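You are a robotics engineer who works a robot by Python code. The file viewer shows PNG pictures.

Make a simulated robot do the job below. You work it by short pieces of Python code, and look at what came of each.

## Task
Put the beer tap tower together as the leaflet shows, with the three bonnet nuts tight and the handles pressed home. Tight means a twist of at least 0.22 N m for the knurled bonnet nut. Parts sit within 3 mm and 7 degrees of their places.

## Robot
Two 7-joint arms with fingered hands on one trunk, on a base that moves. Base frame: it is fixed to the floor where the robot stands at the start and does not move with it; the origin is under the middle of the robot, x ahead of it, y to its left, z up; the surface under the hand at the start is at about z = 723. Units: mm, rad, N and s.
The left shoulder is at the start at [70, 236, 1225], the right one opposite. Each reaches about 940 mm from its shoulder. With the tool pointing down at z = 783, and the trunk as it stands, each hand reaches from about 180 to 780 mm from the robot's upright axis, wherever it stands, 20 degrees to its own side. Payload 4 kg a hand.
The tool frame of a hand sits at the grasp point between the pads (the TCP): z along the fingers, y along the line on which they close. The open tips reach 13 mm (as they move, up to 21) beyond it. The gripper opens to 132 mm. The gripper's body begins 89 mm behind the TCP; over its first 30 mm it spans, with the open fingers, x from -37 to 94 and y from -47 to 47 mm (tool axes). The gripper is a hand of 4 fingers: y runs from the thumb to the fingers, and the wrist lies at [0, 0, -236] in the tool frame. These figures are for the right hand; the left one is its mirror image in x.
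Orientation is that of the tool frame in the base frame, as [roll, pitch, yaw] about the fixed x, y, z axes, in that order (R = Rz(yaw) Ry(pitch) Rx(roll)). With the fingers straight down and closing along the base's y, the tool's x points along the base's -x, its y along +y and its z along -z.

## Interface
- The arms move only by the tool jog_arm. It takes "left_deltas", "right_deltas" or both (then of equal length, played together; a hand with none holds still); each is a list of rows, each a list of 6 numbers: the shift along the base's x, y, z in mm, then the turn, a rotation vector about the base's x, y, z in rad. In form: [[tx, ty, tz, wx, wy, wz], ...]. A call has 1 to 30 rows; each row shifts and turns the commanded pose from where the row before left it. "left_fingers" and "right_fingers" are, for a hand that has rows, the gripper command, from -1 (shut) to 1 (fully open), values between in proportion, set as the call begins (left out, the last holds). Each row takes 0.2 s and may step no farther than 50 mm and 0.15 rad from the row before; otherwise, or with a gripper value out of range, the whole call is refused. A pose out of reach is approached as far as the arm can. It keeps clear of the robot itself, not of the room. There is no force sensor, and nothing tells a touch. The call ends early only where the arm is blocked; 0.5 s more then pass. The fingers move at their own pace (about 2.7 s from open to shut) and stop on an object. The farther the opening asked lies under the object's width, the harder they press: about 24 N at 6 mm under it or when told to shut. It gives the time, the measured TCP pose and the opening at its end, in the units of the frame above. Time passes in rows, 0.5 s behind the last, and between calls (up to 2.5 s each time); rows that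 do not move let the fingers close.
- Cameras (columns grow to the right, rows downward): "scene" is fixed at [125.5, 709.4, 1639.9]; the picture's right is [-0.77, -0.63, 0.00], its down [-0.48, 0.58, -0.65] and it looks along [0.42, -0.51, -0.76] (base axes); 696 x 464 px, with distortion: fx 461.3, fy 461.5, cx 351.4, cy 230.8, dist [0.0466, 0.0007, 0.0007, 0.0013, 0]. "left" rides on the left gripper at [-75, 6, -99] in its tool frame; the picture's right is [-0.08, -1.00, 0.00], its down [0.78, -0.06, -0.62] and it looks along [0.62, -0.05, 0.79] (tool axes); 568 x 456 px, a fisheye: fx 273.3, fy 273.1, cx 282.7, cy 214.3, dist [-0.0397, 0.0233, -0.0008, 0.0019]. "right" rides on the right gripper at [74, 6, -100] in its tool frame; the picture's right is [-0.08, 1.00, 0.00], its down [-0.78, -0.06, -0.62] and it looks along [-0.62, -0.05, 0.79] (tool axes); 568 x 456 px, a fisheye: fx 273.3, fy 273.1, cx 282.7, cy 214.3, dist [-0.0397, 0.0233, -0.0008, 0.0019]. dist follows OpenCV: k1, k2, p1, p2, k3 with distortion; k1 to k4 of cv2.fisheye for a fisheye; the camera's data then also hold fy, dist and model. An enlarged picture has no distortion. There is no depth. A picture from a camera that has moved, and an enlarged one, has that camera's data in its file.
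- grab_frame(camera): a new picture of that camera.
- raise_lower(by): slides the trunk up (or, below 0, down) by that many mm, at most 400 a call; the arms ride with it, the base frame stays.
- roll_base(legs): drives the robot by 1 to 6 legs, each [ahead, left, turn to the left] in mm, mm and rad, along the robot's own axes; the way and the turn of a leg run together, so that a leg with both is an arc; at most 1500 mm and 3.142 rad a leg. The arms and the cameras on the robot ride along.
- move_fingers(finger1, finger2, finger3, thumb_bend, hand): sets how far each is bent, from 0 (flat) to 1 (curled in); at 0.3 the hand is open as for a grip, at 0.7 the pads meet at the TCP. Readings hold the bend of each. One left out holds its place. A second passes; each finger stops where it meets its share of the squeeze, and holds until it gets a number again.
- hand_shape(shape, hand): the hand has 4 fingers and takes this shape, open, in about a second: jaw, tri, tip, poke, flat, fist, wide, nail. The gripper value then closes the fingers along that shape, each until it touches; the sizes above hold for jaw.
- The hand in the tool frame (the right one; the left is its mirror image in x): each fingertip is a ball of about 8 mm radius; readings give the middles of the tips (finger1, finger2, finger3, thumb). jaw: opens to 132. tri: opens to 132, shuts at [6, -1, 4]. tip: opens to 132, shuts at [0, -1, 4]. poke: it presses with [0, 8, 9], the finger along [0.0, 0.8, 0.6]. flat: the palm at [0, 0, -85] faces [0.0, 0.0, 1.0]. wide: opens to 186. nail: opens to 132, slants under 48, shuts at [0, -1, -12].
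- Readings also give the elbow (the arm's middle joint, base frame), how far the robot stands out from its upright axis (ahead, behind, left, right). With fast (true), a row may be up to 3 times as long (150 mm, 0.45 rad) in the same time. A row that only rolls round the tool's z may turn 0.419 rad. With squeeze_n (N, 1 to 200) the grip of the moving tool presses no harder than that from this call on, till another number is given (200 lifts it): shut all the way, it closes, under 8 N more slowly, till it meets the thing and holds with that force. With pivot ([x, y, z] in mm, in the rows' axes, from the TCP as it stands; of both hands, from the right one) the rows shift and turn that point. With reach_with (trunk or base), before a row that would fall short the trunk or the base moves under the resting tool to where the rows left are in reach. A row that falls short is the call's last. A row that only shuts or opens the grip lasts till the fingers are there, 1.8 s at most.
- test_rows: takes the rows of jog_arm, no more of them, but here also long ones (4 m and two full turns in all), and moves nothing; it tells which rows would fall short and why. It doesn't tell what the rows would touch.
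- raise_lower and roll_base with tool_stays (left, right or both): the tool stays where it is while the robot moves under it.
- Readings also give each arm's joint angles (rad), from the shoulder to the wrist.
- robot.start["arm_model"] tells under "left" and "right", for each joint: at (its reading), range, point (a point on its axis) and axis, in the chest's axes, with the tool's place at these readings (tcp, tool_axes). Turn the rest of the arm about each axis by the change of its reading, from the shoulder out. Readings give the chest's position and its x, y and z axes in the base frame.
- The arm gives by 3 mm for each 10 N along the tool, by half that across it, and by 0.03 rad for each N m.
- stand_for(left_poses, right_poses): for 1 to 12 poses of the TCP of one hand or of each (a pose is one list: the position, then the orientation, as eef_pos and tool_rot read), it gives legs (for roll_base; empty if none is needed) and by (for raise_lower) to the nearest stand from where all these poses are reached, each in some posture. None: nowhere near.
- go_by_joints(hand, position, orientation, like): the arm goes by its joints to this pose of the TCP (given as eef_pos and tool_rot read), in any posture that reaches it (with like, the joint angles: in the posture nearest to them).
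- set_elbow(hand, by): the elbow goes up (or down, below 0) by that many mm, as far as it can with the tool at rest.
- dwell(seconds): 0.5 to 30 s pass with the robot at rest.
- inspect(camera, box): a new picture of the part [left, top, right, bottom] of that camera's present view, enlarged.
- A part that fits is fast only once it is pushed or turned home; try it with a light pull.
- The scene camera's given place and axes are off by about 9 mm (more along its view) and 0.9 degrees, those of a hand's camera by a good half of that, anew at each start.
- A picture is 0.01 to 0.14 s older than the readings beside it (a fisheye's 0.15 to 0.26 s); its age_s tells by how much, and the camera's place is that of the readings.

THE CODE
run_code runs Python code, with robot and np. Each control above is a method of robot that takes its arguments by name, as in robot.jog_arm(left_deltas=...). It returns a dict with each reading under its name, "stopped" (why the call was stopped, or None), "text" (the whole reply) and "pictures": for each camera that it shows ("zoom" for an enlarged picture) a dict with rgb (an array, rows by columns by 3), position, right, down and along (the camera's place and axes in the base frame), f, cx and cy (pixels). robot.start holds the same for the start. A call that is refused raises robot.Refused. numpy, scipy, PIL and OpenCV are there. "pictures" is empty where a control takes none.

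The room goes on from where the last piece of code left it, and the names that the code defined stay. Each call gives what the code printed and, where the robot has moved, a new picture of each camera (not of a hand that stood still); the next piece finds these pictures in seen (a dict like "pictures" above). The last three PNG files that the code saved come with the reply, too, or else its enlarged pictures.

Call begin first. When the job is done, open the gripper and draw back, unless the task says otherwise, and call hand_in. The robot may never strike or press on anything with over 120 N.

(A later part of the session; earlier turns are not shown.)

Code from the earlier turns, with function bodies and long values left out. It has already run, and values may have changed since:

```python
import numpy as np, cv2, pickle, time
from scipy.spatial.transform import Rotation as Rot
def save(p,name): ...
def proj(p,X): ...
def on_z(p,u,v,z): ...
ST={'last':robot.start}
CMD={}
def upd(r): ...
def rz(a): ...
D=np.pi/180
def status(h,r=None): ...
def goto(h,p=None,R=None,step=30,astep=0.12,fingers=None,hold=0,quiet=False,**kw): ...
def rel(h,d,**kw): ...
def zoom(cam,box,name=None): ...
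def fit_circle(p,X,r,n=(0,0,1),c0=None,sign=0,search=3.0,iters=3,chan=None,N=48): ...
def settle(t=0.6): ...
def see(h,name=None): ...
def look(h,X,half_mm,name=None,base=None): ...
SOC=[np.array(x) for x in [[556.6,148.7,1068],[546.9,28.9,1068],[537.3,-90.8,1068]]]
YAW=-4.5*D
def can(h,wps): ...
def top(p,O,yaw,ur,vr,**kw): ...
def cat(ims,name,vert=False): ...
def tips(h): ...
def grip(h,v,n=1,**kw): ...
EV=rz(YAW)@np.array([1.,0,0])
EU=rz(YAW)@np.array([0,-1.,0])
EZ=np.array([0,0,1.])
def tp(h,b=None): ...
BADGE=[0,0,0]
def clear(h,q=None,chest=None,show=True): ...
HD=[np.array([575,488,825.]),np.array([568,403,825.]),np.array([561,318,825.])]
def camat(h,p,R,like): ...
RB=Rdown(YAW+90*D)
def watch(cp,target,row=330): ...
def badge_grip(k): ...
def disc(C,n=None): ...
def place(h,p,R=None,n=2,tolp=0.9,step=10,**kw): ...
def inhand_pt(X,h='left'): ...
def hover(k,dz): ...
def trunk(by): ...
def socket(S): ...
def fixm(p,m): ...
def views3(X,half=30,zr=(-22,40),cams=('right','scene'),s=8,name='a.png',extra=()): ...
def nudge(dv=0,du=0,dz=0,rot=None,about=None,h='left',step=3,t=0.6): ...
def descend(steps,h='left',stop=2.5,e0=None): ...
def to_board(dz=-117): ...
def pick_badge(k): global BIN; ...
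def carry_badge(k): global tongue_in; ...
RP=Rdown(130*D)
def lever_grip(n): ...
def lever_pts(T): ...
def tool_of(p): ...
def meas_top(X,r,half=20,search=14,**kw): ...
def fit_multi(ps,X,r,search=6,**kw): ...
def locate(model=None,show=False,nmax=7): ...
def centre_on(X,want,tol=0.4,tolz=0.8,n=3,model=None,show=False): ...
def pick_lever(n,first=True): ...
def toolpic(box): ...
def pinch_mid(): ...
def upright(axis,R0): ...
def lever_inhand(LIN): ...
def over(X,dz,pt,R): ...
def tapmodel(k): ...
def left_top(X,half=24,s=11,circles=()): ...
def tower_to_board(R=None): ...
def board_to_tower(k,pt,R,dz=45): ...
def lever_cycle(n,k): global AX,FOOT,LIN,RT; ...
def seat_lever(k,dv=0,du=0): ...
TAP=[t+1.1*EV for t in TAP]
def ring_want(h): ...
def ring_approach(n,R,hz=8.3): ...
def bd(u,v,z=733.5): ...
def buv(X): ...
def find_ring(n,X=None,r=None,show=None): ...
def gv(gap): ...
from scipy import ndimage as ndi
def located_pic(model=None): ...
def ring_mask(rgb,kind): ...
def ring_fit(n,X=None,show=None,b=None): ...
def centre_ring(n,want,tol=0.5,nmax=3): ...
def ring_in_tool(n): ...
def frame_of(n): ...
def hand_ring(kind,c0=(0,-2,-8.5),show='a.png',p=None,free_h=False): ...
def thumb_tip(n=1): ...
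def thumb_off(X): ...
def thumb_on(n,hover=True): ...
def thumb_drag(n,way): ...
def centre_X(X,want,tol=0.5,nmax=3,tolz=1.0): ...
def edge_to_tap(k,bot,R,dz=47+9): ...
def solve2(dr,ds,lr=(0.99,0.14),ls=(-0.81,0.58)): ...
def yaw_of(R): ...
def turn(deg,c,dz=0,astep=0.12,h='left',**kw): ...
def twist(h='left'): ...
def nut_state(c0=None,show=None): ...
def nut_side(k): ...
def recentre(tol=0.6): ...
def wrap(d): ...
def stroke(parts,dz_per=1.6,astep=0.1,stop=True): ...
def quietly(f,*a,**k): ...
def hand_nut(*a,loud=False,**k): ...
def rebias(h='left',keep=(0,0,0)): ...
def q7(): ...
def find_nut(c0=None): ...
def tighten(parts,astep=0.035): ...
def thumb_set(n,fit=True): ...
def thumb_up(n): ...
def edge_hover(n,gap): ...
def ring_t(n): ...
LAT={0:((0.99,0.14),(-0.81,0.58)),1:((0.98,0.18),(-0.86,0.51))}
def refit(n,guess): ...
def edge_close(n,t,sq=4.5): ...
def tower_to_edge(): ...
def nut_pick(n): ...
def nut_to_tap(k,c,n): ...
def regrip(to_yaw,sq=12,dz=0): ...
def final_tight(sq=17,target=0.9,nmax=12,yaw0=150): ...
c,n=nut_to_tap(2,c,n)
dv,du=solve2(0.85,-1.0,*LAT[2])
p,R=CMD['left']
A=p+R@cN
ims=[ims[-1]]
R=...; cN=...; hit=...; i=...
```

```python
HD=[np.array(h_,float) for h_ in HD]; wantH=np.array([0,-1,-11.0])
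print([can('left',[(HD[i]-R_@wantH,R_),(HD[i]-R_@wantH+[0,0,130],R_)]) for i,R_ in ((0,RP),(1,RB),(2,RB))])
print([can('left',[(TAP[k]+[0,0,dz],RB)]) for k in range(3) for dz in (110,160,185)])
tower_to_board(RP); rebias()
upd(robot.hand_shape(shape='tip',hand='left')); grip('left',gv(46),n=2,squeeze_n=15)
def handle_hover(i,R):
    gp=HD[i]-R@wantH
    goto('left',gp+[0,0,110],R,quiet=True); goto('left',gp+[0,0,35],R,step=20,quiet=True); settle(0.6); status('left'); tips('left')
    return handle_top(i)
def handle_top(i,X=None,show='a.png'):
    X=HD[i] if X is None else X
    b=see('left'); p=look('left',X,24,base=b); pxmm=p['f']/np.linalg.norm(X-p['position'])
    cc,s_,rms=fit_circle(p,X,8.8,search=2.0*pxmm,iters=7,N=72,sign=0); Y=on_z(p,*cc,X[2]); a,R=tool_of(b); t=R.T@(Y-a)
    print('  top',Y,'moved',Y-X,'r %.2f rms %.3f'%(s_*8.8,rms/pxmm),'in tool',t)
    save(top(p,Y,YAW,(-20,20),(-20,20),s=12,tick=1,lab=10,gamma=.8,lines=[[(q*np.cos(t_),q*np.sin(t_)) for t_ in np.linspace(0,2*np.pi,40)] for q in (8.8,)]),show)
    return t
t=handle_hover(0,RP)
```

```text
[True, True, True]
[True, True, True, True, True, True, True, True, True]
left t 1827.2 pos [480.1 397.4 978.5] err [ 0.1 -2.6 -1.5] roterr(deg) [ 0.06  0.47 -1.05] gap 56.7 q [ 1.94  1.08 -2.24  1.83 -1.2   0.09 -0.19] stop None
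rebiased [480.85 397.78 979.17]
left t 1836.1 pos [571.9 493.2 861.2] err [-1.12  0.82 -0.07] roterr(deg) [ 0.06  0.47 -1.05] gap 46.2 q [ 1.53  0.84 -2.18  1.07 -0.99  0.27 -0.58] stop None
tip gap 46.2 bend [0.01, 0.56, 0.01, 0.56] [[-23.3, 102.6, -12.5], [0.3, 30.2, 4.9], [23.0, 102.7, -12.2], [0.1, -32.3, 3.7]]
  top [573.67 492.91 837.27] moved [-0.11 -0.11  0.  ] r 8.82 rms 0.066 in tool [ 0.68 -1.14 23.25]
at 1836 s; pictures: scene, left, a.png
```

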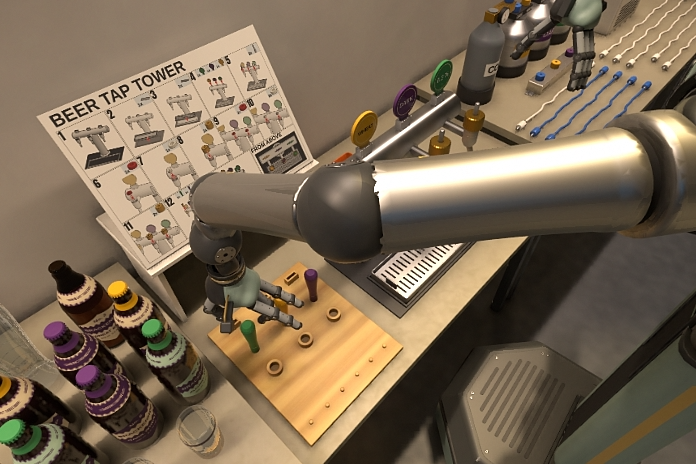

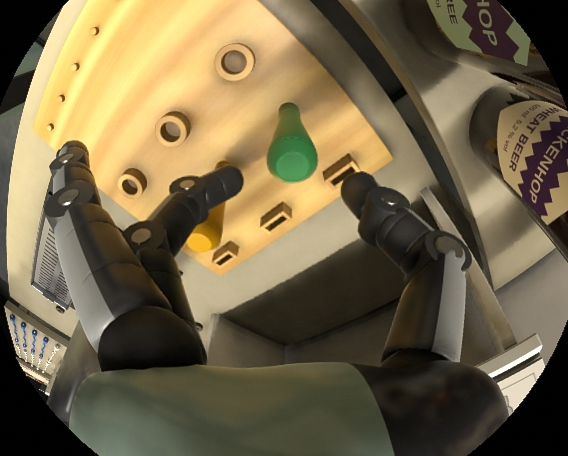

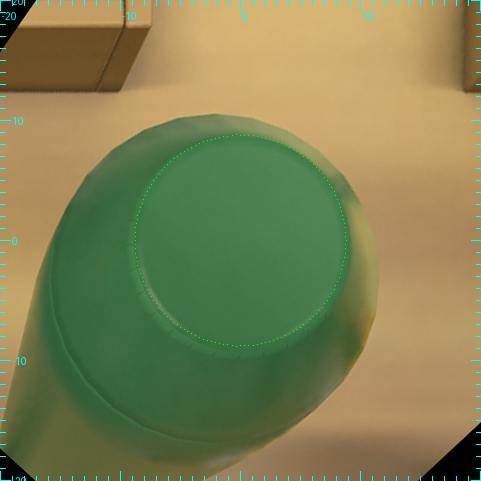

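```python
def rebiasR():
    Rs=[]
    for d_ in (1,-1):
        rel('left',[0,0,d_*2],quiet=True); settle(0.5); Rs.append(tp('left')[1])
    CMD['left']=(CMD['left'][0],Rot.from_matrix(Rs).mean().as_matrix())
def handle_grip(i,R,t):
    p=CMD['left'][0]+R@(t-wantH)*[0.85,0.85,1]+[0,0,1.5]
    goto('left',p,R,step=8,quiet=True); settle(0.6)
    for j in range(2):
        t=handle_top(i,show='b.png'); e=t-wantH
        if np.abs(e).max()>5: raise RuntimeError('far off')
        if np.abs(e[:2]).max()<0.5 and abs(e[2])<1.6: break
        rel('left',0.85*(R@e),quiet=True); settle(0.5)
    grip('left',gv(33),n=2,squeeze_n=15); settle(0.5)
    grip('left',-1,n=3,squeeze_n=4); tips('left'); grip('left',-1,n=2,squeeze_n=14); settle(0.6); tips('left')
    z0=zoom('left',[215,90,375,250])
    e0=(tp('left')[0]-CMD['left'][0])
    for dz in (4,8,14):
        rel('left',[0,0,dz],step=4,quiet=True); settle(0.5); print('  lift',dz,(tp('left')[0]-CMD['left'][0])-e0)
    tips('left'); z1=zoom('left',[215,90,375,250]); cat([z0,z1,look('scene',HD[i]-[0,0,50],80)],'a.png')
rebiasR(); goto('left',CMD['left'][0],RP,quiet=True); settle(0.5); t=handle_top(0)
handle_grip(0,RP,t)
```

```text
top [573.56 493.2  837.27] moved [-0.22  0.17  0.  ] r 9.39 rms 0.036 in tool [-0.01 -0.14 24.9 ]
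  top [573.92 493.5  837.27] moved [0.14 0.48 0.  ] r 8.97 rms 0.029 in tool [  0.31  -0.92 -10.03]
tip gap 24.7 bend [0.13, 0.62, 0.15, 0.63] [[-22.3, 89.2, -2.2], [0.3, 20.3, 5.1], [23.2, 89.7, -2.3], [-0.1, -21.1, 3.1]]
tip gap 24.4 bend [0.24, 0.63, 0.26, 0.63] [[-22.7, 79.9, 3.1], [-0.9, 20.5, 4.7], [22.9, 78.4, 2.9], [0.1, -20.2, 2.7]]
  lift 4 [-1.18  0.27  1.17]
  lift 8 [-1.88 -0.38 -0.18]
  lift 14 [-1.63 -0.93 -0.18]
tip gap 24.4 bend [0.25, 0.63, 0.26, 0.63] [[-23.0, 79.6, 3.5], [-0.9, 20.5, 4.7], [22.7, 76.8, 3.9], [0.1, -20.2, 2.7]]
at 1851 s; pictures: scene, left, b.png, a.png
```

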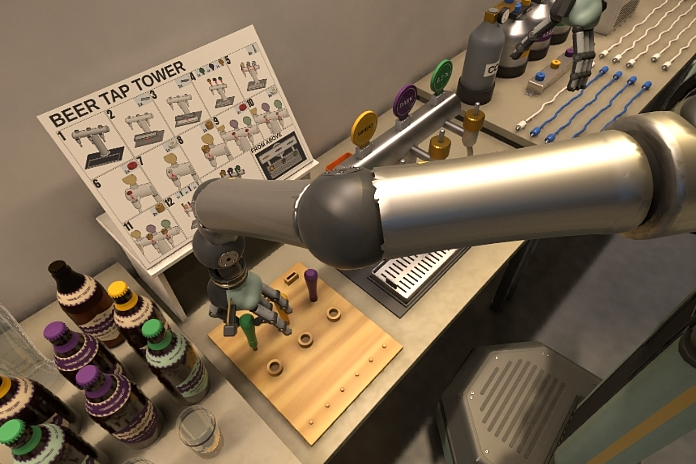

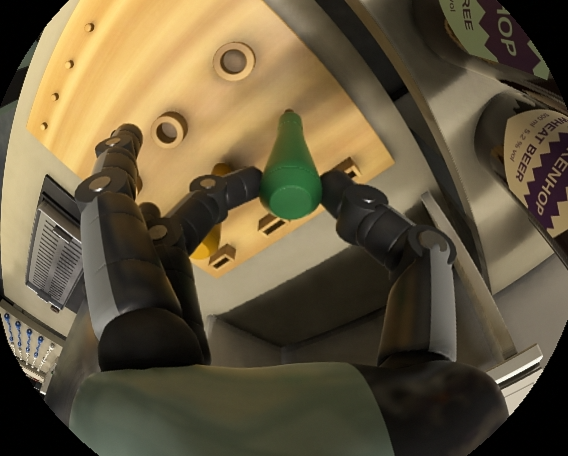

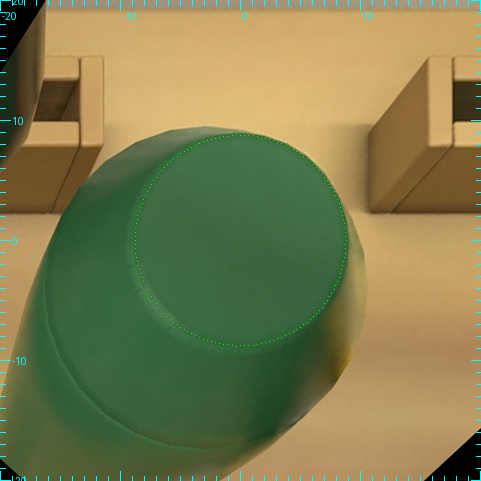

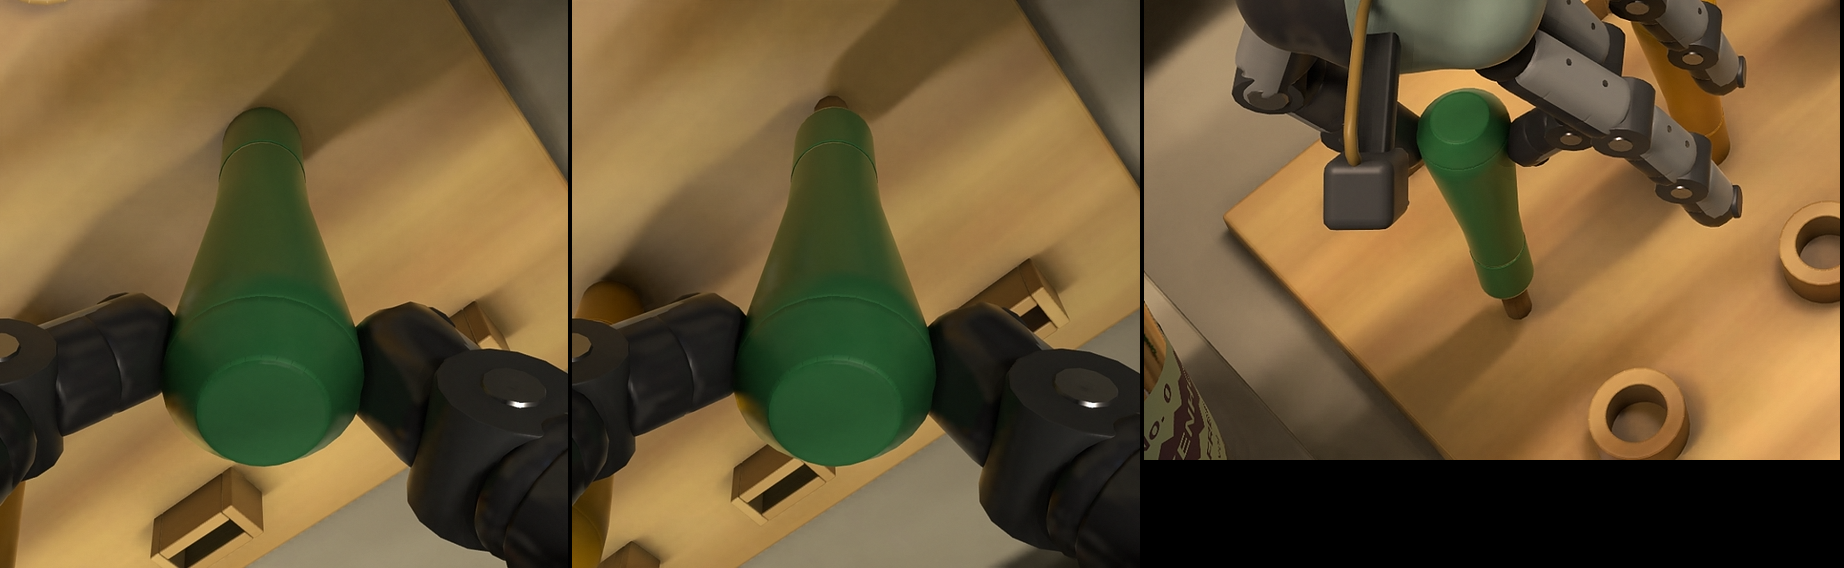

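```python
def handle_to_tap(k,botH,R):
    p=CMD['left'][0]; rel('left',[0,0,20],step=8,quiet=True); goto('left',[p[0],p[1],985],step=20,quiet=True)
    goto('left',[440,330,1210],R,step=22,astep=0.08,quiet=True)
    hv=over(TAP[k],47+12,botH,R); goto('left',[hv[0]-3,hv[1],1210],R,step=20,quiet=True); goto('left',hv,R,step=6,quiet=True); settle(0.8); status('left'); tips('left')
def handle_views(k,dz=47,zr=(-30,125),half=32,s=4.6,name='a.png',extra=()):
    return views3(TAP[k]+[0,0,dz],half=half,zr=zr,s=s,name=name,extra=extra)
botH=np.array([0.3,0.5,94.2])
handle_to_tap(2,botH,RB)
handle_views(2,name='b.png',extra=[zoom('left',[215,90,375,250])])
views3(TAP[2]+[0,0,47],half=20,zr=(-14,36),s=12)
```

```text
left t 1865.0 pos [ 442.   -84.1 1194.4] err [-1.52 -0.87  2.  ] roterr(deg) [-0.08 -0.26  0.13] gap 24.5 q [ 2.28 -0.03 -1.88  1.68 -1.15  0.67  0.1 ] stop None
tip gap 24.5 bend [0.26, 0.63, 0.26, 0.63] [[-23.5, 77.7, 3.7], [-0.9, 20.5, 4.7], [22.7, 76.8, 3.9], [0.1, -20.2, 2.7]]
right right = v 0.96 u 0.26 elev 21
scene right = v -0.90 u 0.44 elev 33
right right = v 0.96 u 0.26 elev 21
scene right = v -0.90 u 0.44 elev 33
at 1865 s; pictures: scene, left, b.png, a.png
```

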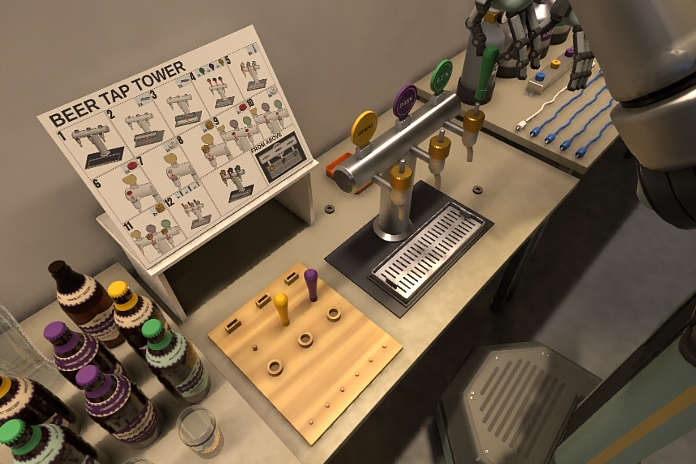

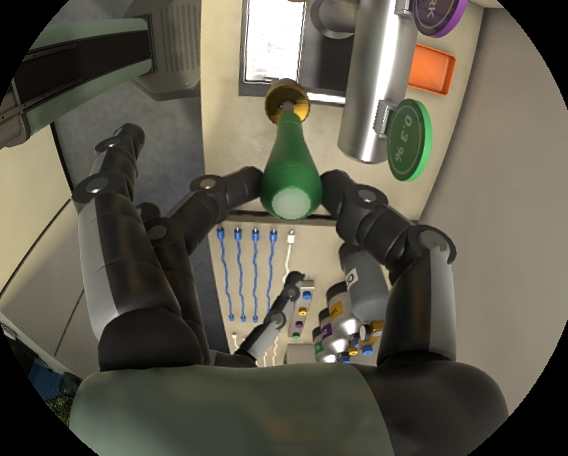

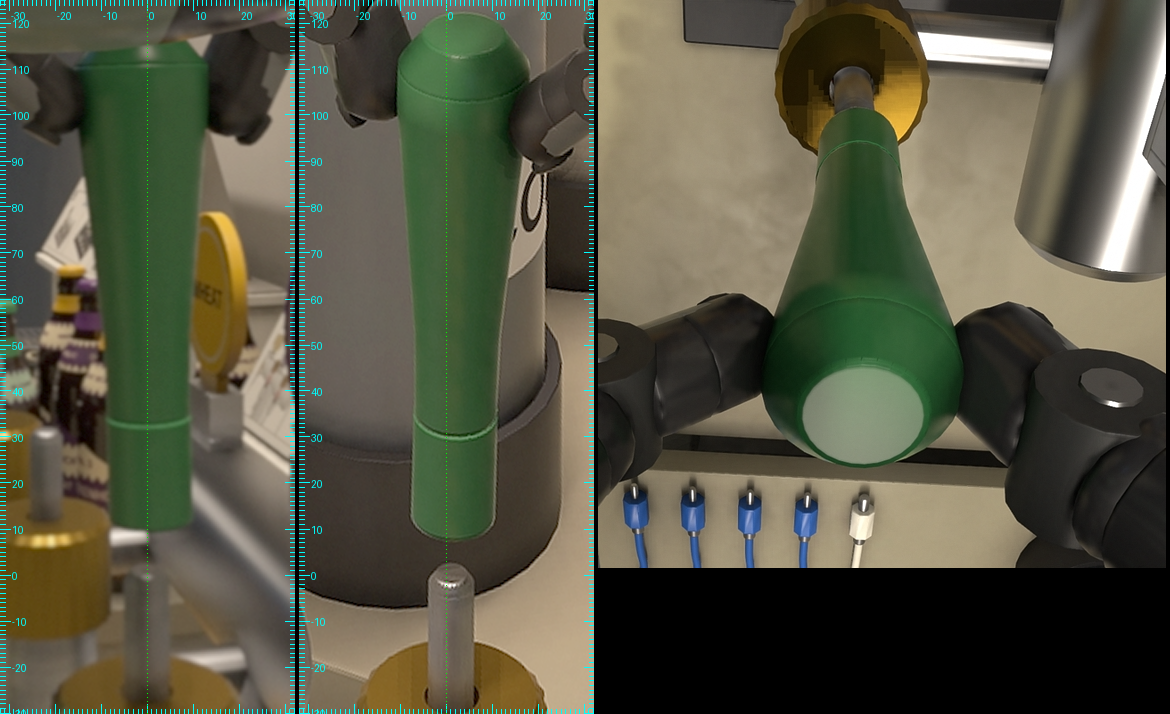

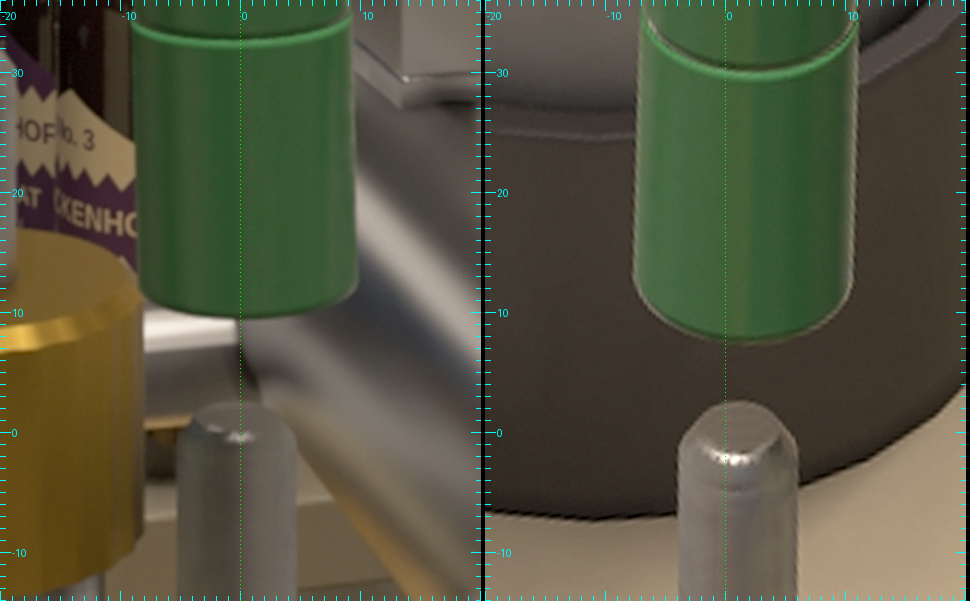

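```python
def lean_rot(lr,ls,k):
    lv,lu=np.linalg.solve(np.array(LAT[k]),[lr,ls]); print('lean v %.2f u %.2f deg'%(lv,lu))
    d=lv*EV+lu*EU; return np.cross(d,EZ)   # rotation (deg) that stands it upright
dv,du=solve2(1.0,0.4,*LAT[2]); w=lean_rot(-1.1,1.33,2); print(w)
nudge(dv,du,-8.5,rot=w,about=botH,step=4)
handle_views(2,name='b.png')
views3(TAP[2]+[0,0,47],half=18,zr=(-14,26),s=13)
```

```text
part is off by v 0.51 u 1.96
lean v -1.26 u 0.44 deg
[-0.34  1.29  0.  ]
left t 1866.5 pos [ 443.5  -80.6 1185.2] err [-1.79  0.08  1.34] roterr(deg) [-0.15 -0.19  0.13] gap 24.5 q [ 2.26 -0.02 -1.89  1.68 -1.14  0.66  0.09] stop None
right right = v 0.96 u 0.26 elev 21
scene right = v -0.90 u 0.44 elev 33
right right = v 0.96 u 0.26 elev 21
scene right = v -0.90 u 0.44 elev 33
at 1867 s; pictures: scene, left, b.png, a.png
```

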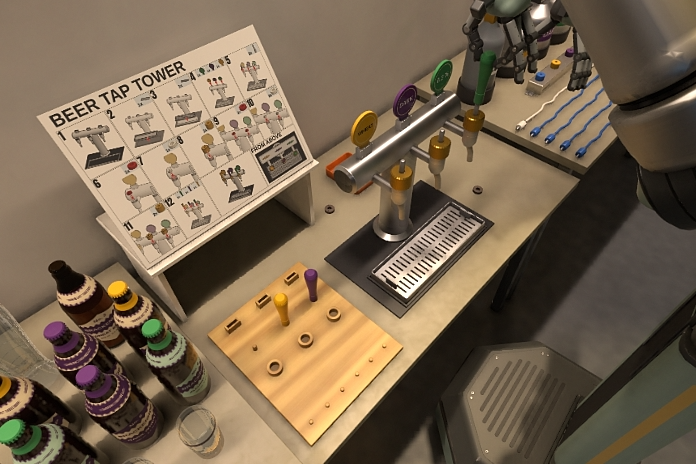

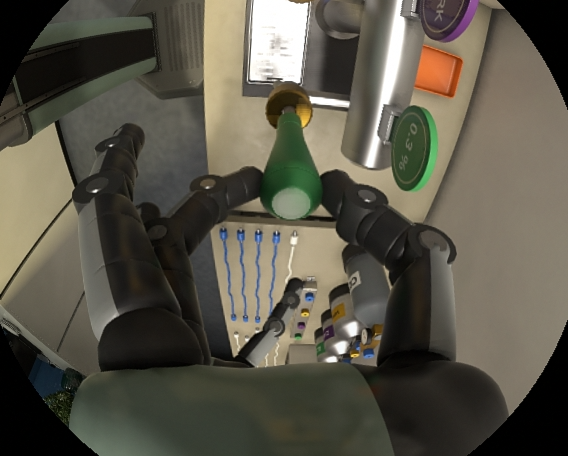

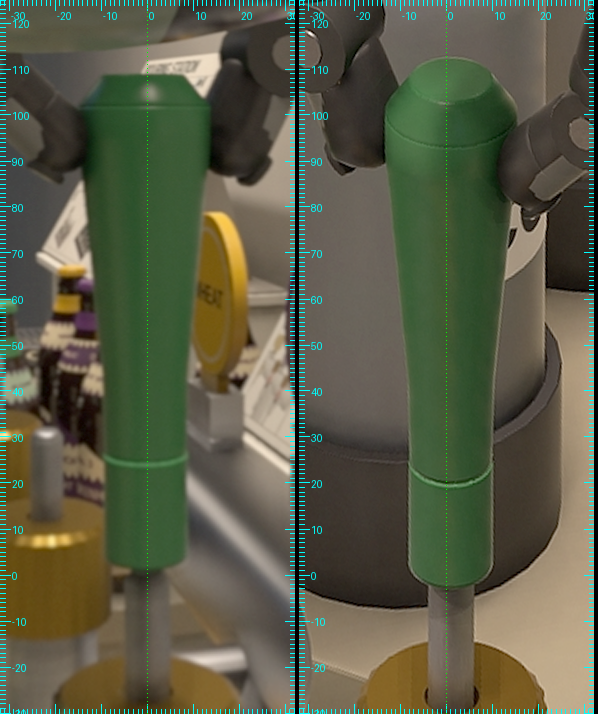

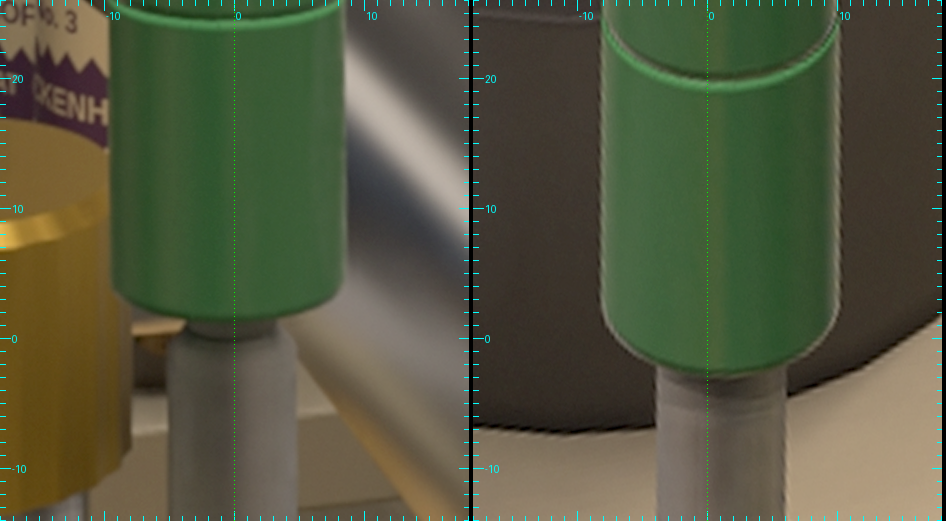

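```python
nudge(0.2,0.3,-1)
hit=descend([3,3,3,3,3,3,2,2,2,2],stop=2.5,e0=1.3); print(hit); tips('left')
handle_views(2,name='b.png')
views3(TAP[2]+[0,0,21],half=24,zr=(-14,44),s=10)
```

```text
left t 1867.7 pos [ 443.5  -82.1 1184.5] err [-1.97 -1.1   1.64] roterr(deg) [-0.16 -0.24  0.07] gap 24.5 q [ 2.26 -0.02 -1.89  1.68 -1.14  0.66  0.09] stop None
  z 1181.5 lag 0.3 xy err [-1.32 -0.25] gap 24.5
  z 1177.8 lag -0.3 xy err [-1.49 -0.1 ] gap 24.5
  z 1174.0 lag -1.1 xy err [-1.17 -1.85] gap 24.5
  z 1171.9 lag -0.3 xy err [-1.46  0.32] gap 24.5
  z 1169.1 lag -0.1 xy err [-2.16 -0.69] gap 24.5
  z 1166.1 lag -0.0 xy err [-3.36 -0.38] gap 24.5
  z 1164.1 lag -0.1 xy err [-2.83 -1.18] gap 24.5
  z 1161.5 lag -0.6 xy err [-2.02 -1.4 ] gap 24.5
  z 1159.5 lag -0.6 xy err [-0.68 -0.03] gap 24.5
  z 1159.6 lag 1.5 xy err [-0.87 -0.61] gap 24.5
False
tip gap 24.5 bend [0.27, 0.63, 0.26, 0.63] [[-22.3, 77.2, 4.4], [-0.9, 20.5, 4.7], [22.7, 76.8, 3.9], [0.1, -20.2, 2.7]]
right right = v 0.96 u 0.26 elev 21
scene right = v -0.90 u 0.44 elev 33
right right = v 0.96 u 0.26 elev 25
scene right = v -0.90 u 0.44 elev 35
at 1879 s; pictures: scene, left, b.png, a.png
```

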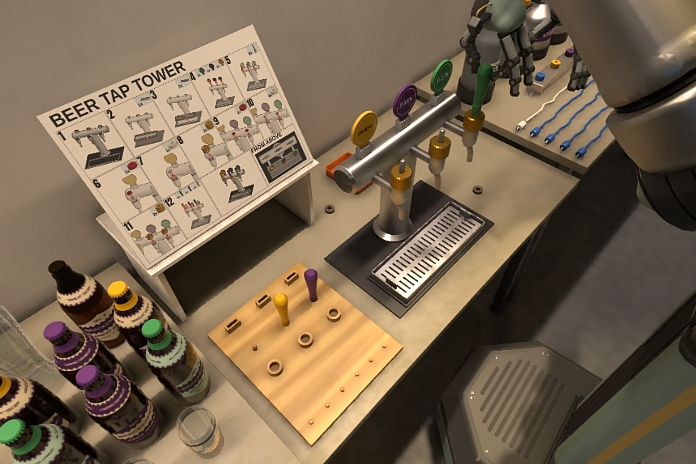

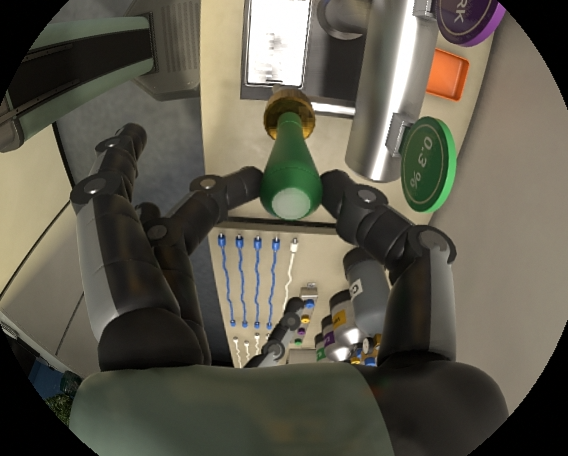

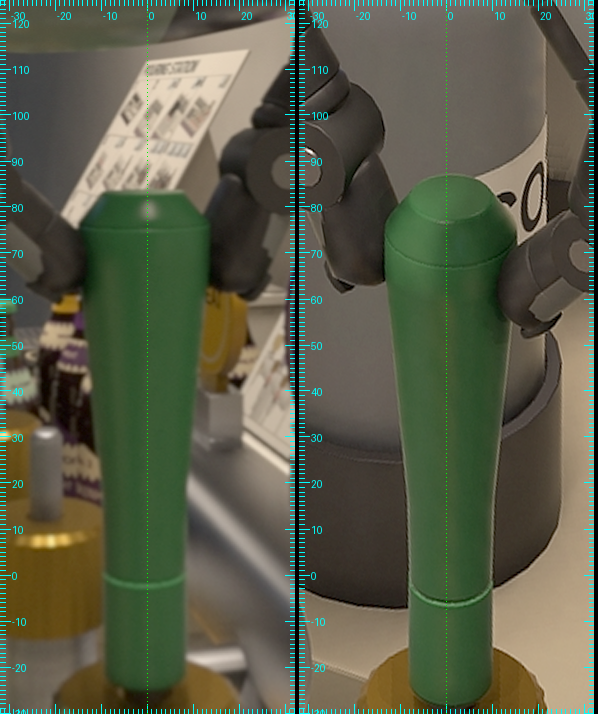

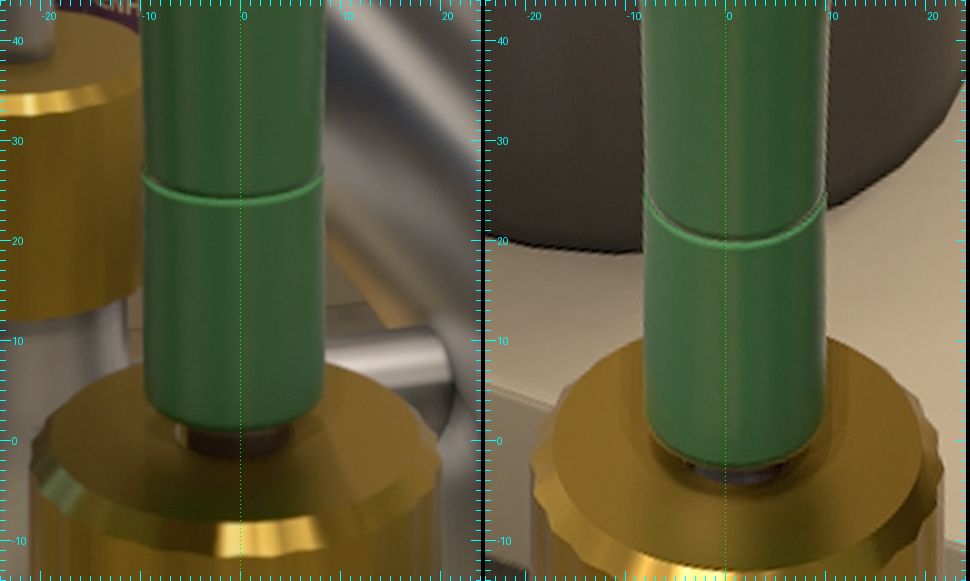

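```python
def seam(k,z0=41,show=None):
    """apparent height (mm over the tap top) of the near edge of the handle's bright seam, fixed camera"""
    X=TAP[k]+[0,0,z0]; p=look('scene',X,14); d=X-p['position']; d[2]=0; d/=np.linalg.norm(d); lat=np.cross(d,EZ)
    zs=np.arange(-9,9,0.05); a=ndi.gaussian_filter(np.asarray(p['rgb'],float).sum(2),1.0); out=[]
    for l in (-0.5,1.0,2.5):
        uv=np.array([proj(p,X+l*lat+[0,0,z]) for z in zs]); v=ndi.map_coordinates(a,[uv[:,1],uv[:,0]],order=1); v=v-ndi.median_filter(v,81); out.append(zs[np.argmax(ndi.gaussian_filter1d(v,2))])
    if show: save(p,show)
    return z0+np.median(out)
print('seam %.2f'%seam(2))
grip('left',-1,n=2,squeeze_n=24); settle(0.5); tips('left'); print('seam %.2f'%seam(2))
for i in range(4):
    rel('left',[0,0,-1.6],quiet=True,tol=14); settle(0.6); a=tp('left')[0]; lag=(a-CMD['left'][0])[2]-1.0
    print('z %.1f lag %.1f (~%.0f N) seam %.2f'%(a[2],lag,lag/0.3,seam(2)),'xy',(a-CMD['left'][0])[:2],ST['last']['left_finger_gap'],ST['last']['stopped'])
views3(TAP[2]+[0,0,21],half=24,zr=(-14,44),s=10,extra=[zoom('left',[215,90,375,250])])
```

```text
seam 40.55
tip gap 24.5 bend [0.26, 0.63, 0.26, 0.63] [[-23.4, 78.1, 4.9], [0.2, 20.4, 4.3], [22.7, 76.8, 3.9], [0.1, -20.2, 2.7]]
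seam 40.65
z 1159.5 lag 3.2 (~11 N) seam 41.15 xy [-0.78 -0.48] 24.7 None
z 1158.6 lag 4.0 (~13 N) seam 41.35 xy [-1.28 -1.64] 24.9 None
z 1158.4 lag 5.3 (~18 N) seam 41.40 xy [-1.21 -1.63] 25.1 None
z 1159.2 lag 7.8 (~26 N) seam 41.45 xy [-0.82 -1.57] 25.0 None
right right = v 0.96 u 0.27 elev 25
scene right = v -0.90 u 0.44 elev 35
at 1884 s; pictures: scene, a.png
```

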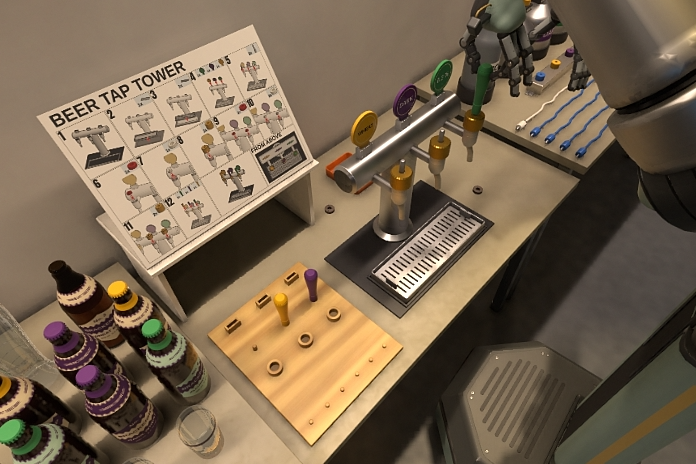

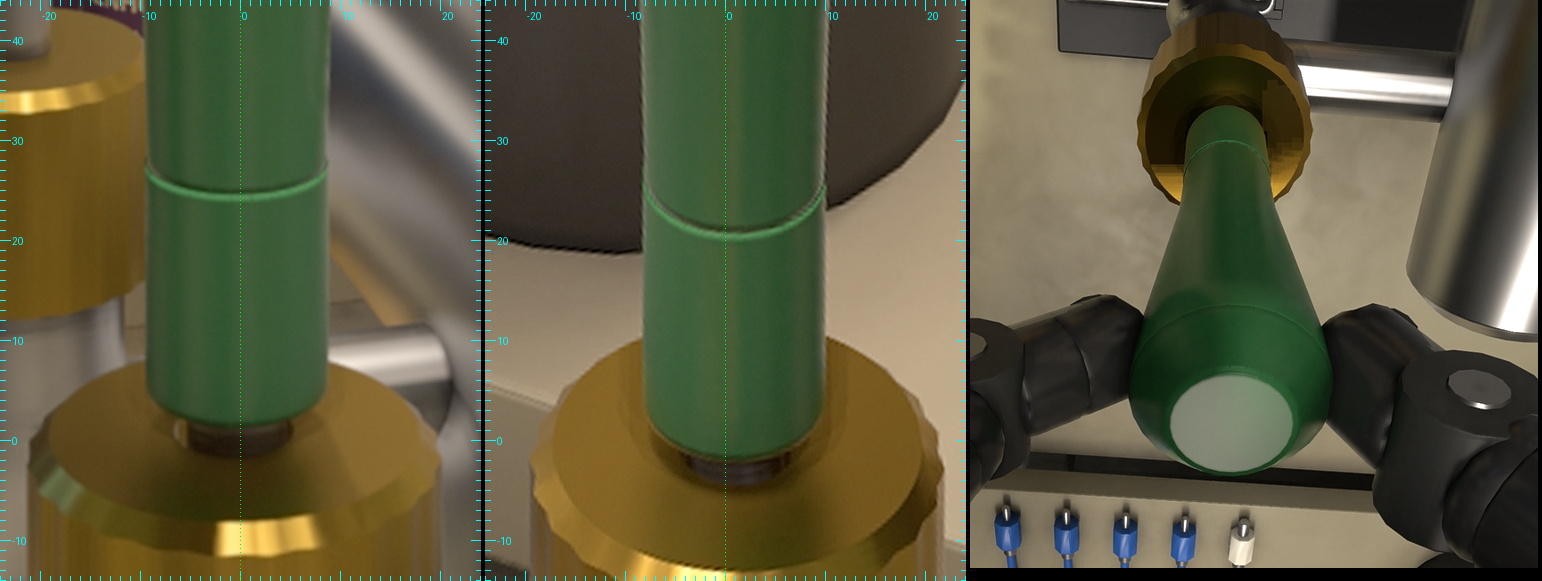

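```python
rel('left',[0,0,7.5],step=2.5,quiet=True,tol=14); settle(0.6)
for i in range(3):
    a=tp('left')[0]; lag=(a-CMD['left'][0])[2]-1.0; print('z %.1f lag %.1f (~%.0f N) seam %.2f'%(a[2],lag,lag/0.3,seam(2)))
    if i<2: rel('left',[0,0,1.4],quiet=True); settle(0.6)
rel('left',[0,0,-2.8],quiet=True); settle(0.5); print(seam(2)); status('left')
```

```text
z 1159.4 lag 0.4 (~1 N) seam 41.15
z 1159.8 lag -0.6 (~-2 N) seam 41.30
z 1160.7 lag -1.0 (~-3 N) seam 41.50
41.350000000000136
left t 1888.8 pos [ 443.2  -83.2 1160.1] err [-2.27 -2.2   2.14] roterr(deg) [-0.21 -0.18  0.13] gap 24.7 q [ 2.21 -0.02 -1.9   1.7  -1.13  0.61  0.1 ] stop None
at 1889 s; pictures: scene, 5355_zoom.png, 5361_zoom.png, 5366_zoom.png
```

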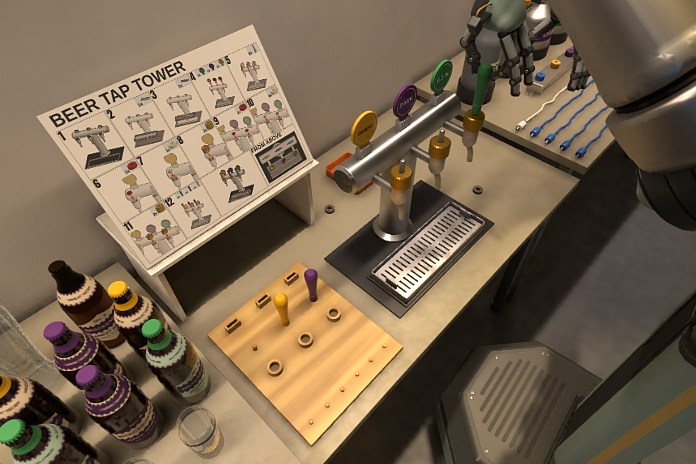

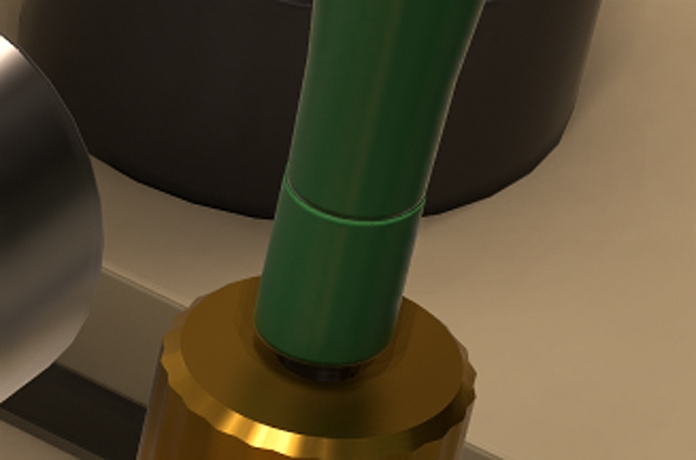

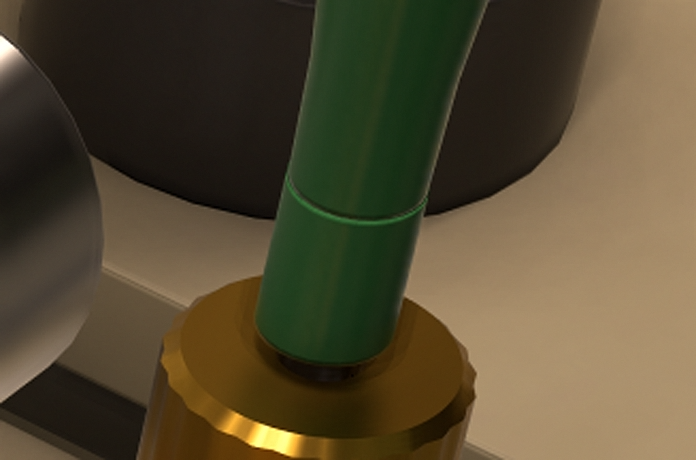

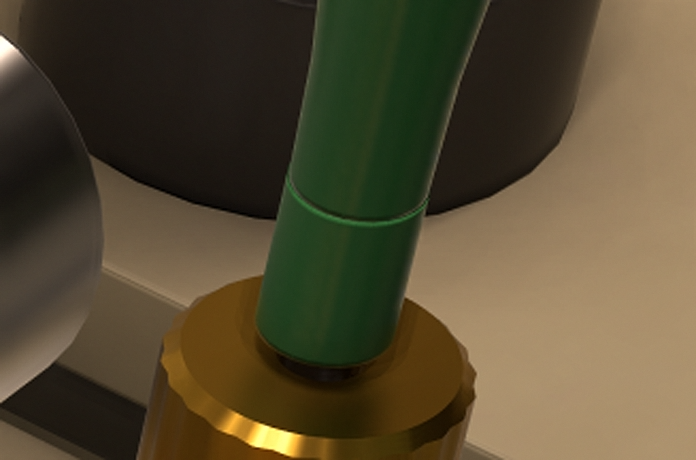

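```python
s0=seam(2)
for d_ in (2.5,1.5,1.0):
    rel('left',[0,0,d_],quiet=True); settle(0.6); a=tp('left')[0]; lag=(a-CMD['left'][0])[2]-1.3; print('z %.1f lag %.1f (~%.0f N) seam %+.2f'%(a[2],lag,lag/0.3,seam(2)-s0))
rel('left',[0,0,-10],step=2.5,quiet=True,tol=14); settle(0.6); a=tp('left')[0]; print('press lag %.1f seam %+.2f'%((a-CMD['left'][0])[2]-1.3,seam(2)-s0))
rel('left',[0,0,5],step=2.5,quiet=True,tol=14); settle(0.5)
grip('left',gv(48),n=3,squeeze_n=15); settle(0.5); print('free seam %.2f'%seam(2))
rel('left',[0,0,45],step=12,quiet=True); settle(0.5)
handle_views(2,name='a.png',zr=(-50,100),s=5)
```

```text
z 1160.7 lag -1.0 (~-3 N) seam +0.00
z 1161.0 lag -2.2 (~-7 N) seam +0.00
z 1165.1 lag 0.8 (~3 N) seam +5.20
press lag 4.7 seam -0.45
free seam 41.55
right right = v 0.96 u 0.26 elev 20
scene right = v -0.90 u 0.44 elev 33
at 1900 s; pictures: scene, left, a.png
```

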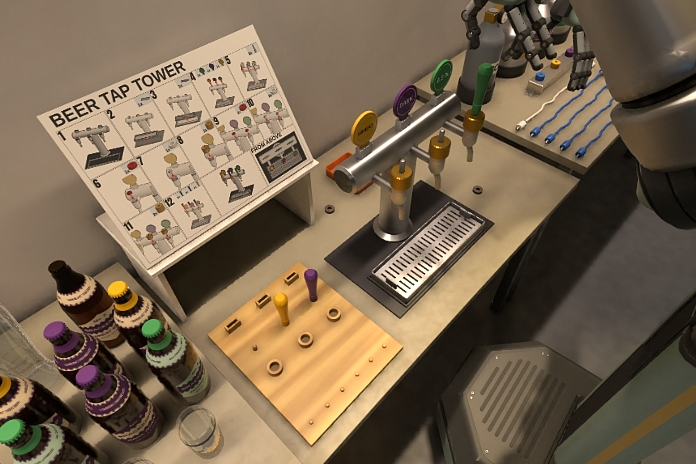

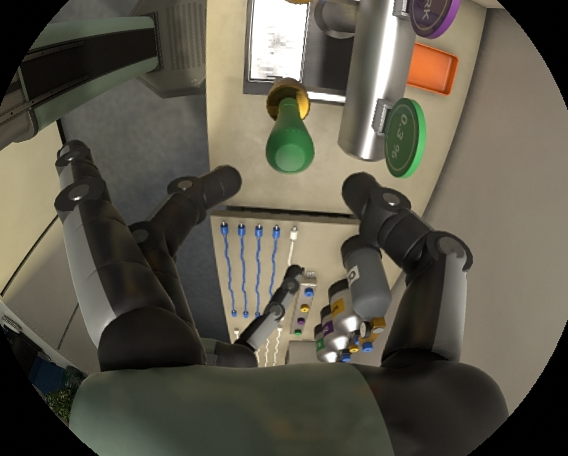

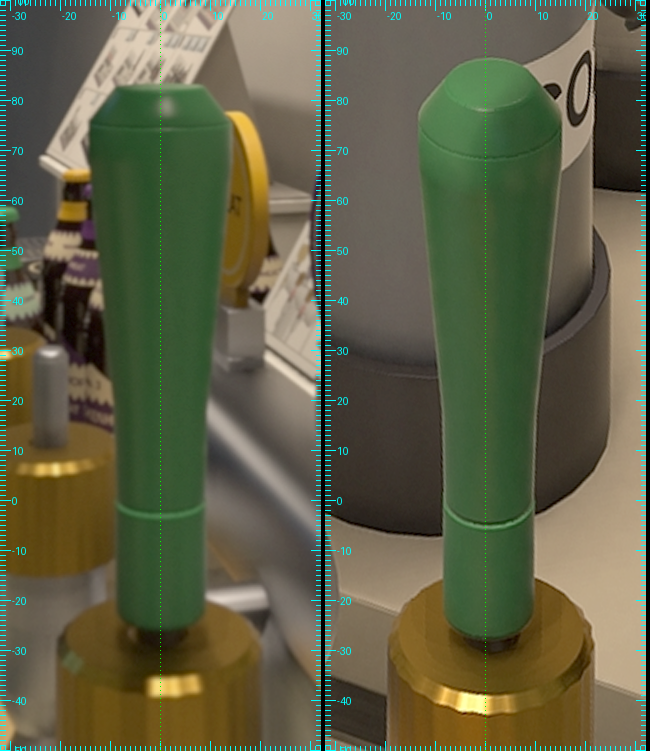

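```python
def handle_regrip(k):
    X=TAP[k]+[0,0,129.8]
    for j in range(3):
        t=handle_top(None,X=X,show='b.png'); e=t-np.array([0,-0.3,-11.0])
        if np.abs(e[:2]).max()>5: raise RuntimeError('far off')
        if np.abs(e[:2]).max()<0.6 and abs(e[2])<1.5: break
        rel('left',CMD['left'][1]@e*[0.85,0.85,1],step=8,quiet=True); settle(0.5)
    quietly(rebias); grip('left',gv(33),n=2,squeeze_n=15); grip('left',-1,n=3,squeeze_n=8); grip('left',-1,n=2,squeeze_n=24); settle(0.6); tips('left')
def pull_test(k,d=1.5):
    s0=seam(k); rel('left',[0,0,d],quiet=True); settle(0.6); s1=seam(k); rel('left',[0,0,-d],quiet=True); settle(0.5)
    print('pull of %.1f mm (~%.0f N): seam %.2f -> %.2f'%(d,d/0.3,s0,s1)); return s1-s0
def press(k,d=7.5):
    for x in (d/2,d/2):
        rel('left',[0,0,-x],step=2,quiet=True,tol=14); settle(0.6); a=tp('left')[0]; lag=(a-CMD['left'][0])[2]; print('  press lag %.1f (~%.0f N) seam %.2f'%(lag,lag/0.3,seam(k)))
    settle(0.6); rel('left',[0,0,d-0.8],step=2.5,quiet=True,tol=14); settle(0.5)
handle_regrip(2); pull_test(2)
press(2)
grip('left',gv(40),n=3,squeeze_n=15); settle(0.5)
handle_regrip(2); pull_test(2)
```

```text
top [ 443.36  -82.95 1169.  ] moved [0.36 0.53 0.  ] r 8.36 rms 0.020 in tool [ 1.09  0.17 34.45]
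  top [ 443.17  -84.16 1169.  ] moved [ 0.18 -0.67  0.  ] r 8.32 rms 0.015 in tool [  2.27  -0.69 -10.34]
  top [ 442.82  -85.17 1169.  ] moved [-0.18 -1.68  0.  ] r 8.27 rms 0.033 in tool [ -0.05  -0.04 -10.94]
tip gap 24.3 bend [0.24, 0.64, 0.26, 0.63] [[-22.7, 79.8, 3.1], [-0.1, 19.4, 4.7], [22.8, 78.5, 4.0], [0.4, -20.2, 2.7]]
pull of 1.5 mm (~5 N): seam 41.70 -> 41.70
  press lag 2.6 (~9 N) seam 41.80
  press lag 5.8 (~19 N) seam 41.75
  top [ 442.84  -84.67 1169.  ] moved [-0.15 -1.18  0.  ] r 8.27 rms 0.023 in tool [ -0.24  -0.21 -12.5 ]
tip gap 24.6 bend [0.27, 0.63, 0.27, 0.63] [[-22.8, 77.7, 2.7], [0.3, 19.9, 3.8], [23.0, 77.5, 4.0], [0.0, -20.6, 3.3]]
pull of 1.5 mm (~5 N): seam 41.65 -> 41.80
at 1925 s; pictures: scene, left, b.png
```

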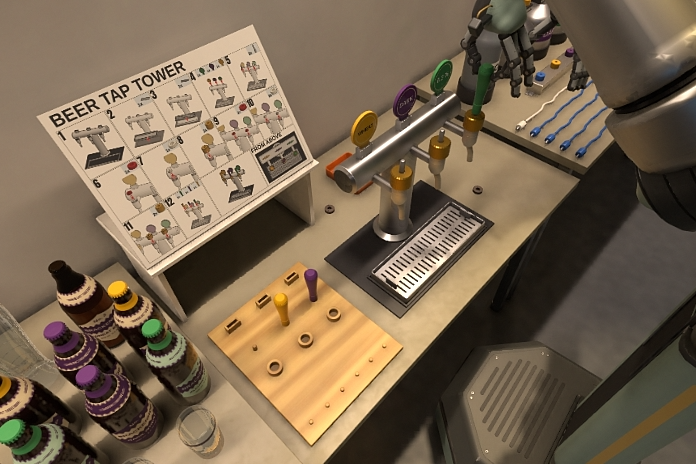

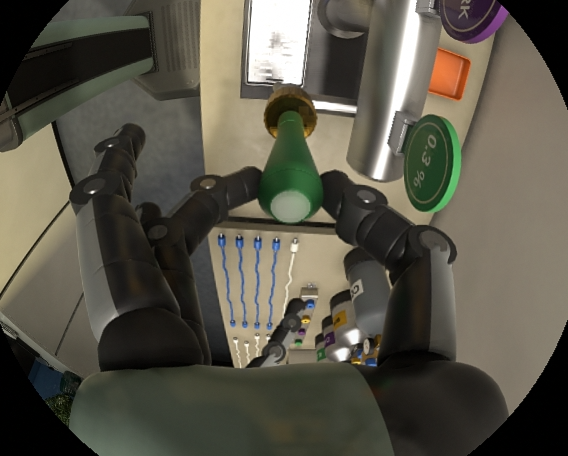

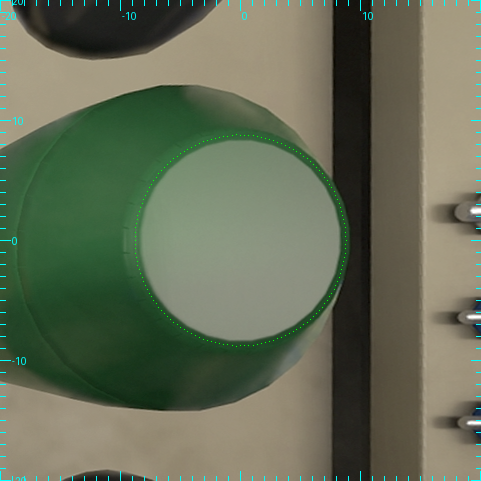

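```python
grip('left',gv(48),n=3,squeeze_n=15); settle(0.5); print('free seam %.2f'%seam(2))
rel('left',[0,0,50],step=12,quiet=True)
print(SOC,BADGE)
TOPH=[48,48,131]
XB=np.array([SOC[0][0],SOC[0][1],1140.])
goto('left',[470,100,1215],RB,step=25,quiet=True); goto('left',XB+[0,0,45]-RB@np.array([0,-1,0]),RB,fingers=gv(30),step=20,quiet=True); settle(0.8); status('left'); tips('left')
views3(XB,half=50,zr=(-95,60),s=4,extra=[zoom('left',[185,60,405,280])])
```

```text
free seam 41.65
[array([ 556.6,  148.7, 1068. ]), array([ 546.9,   28.9, 1068. ]), array([ 537.3,  -90.8, 1068. ])] [1, 1, 1]
left t 1933.3 pos [ 555.6  148.5 1185.7] err [-0.   -0.28  0.7 ] roterr(deg) [-0.24 -0.19  0.08] gap 28.9 q [ 2.31  0.38 -2.21  1.67 -1.18  0.64 -0.46] stop None
tip gap 28.9 bend [0.01, 0.61, 0.01, 0.61] [[-22.6, 102.7, -11.9], [0.3, 22.4, 4.8], [22.9, 103.5, -12.6], [-0.2, -24.3, 3.5]]
right right = v 0.95 u 0.31 elev 5
scene right = v -0.74 u 0.67 elev 36
at 1933 s; pictures: scene, left, a.png
```

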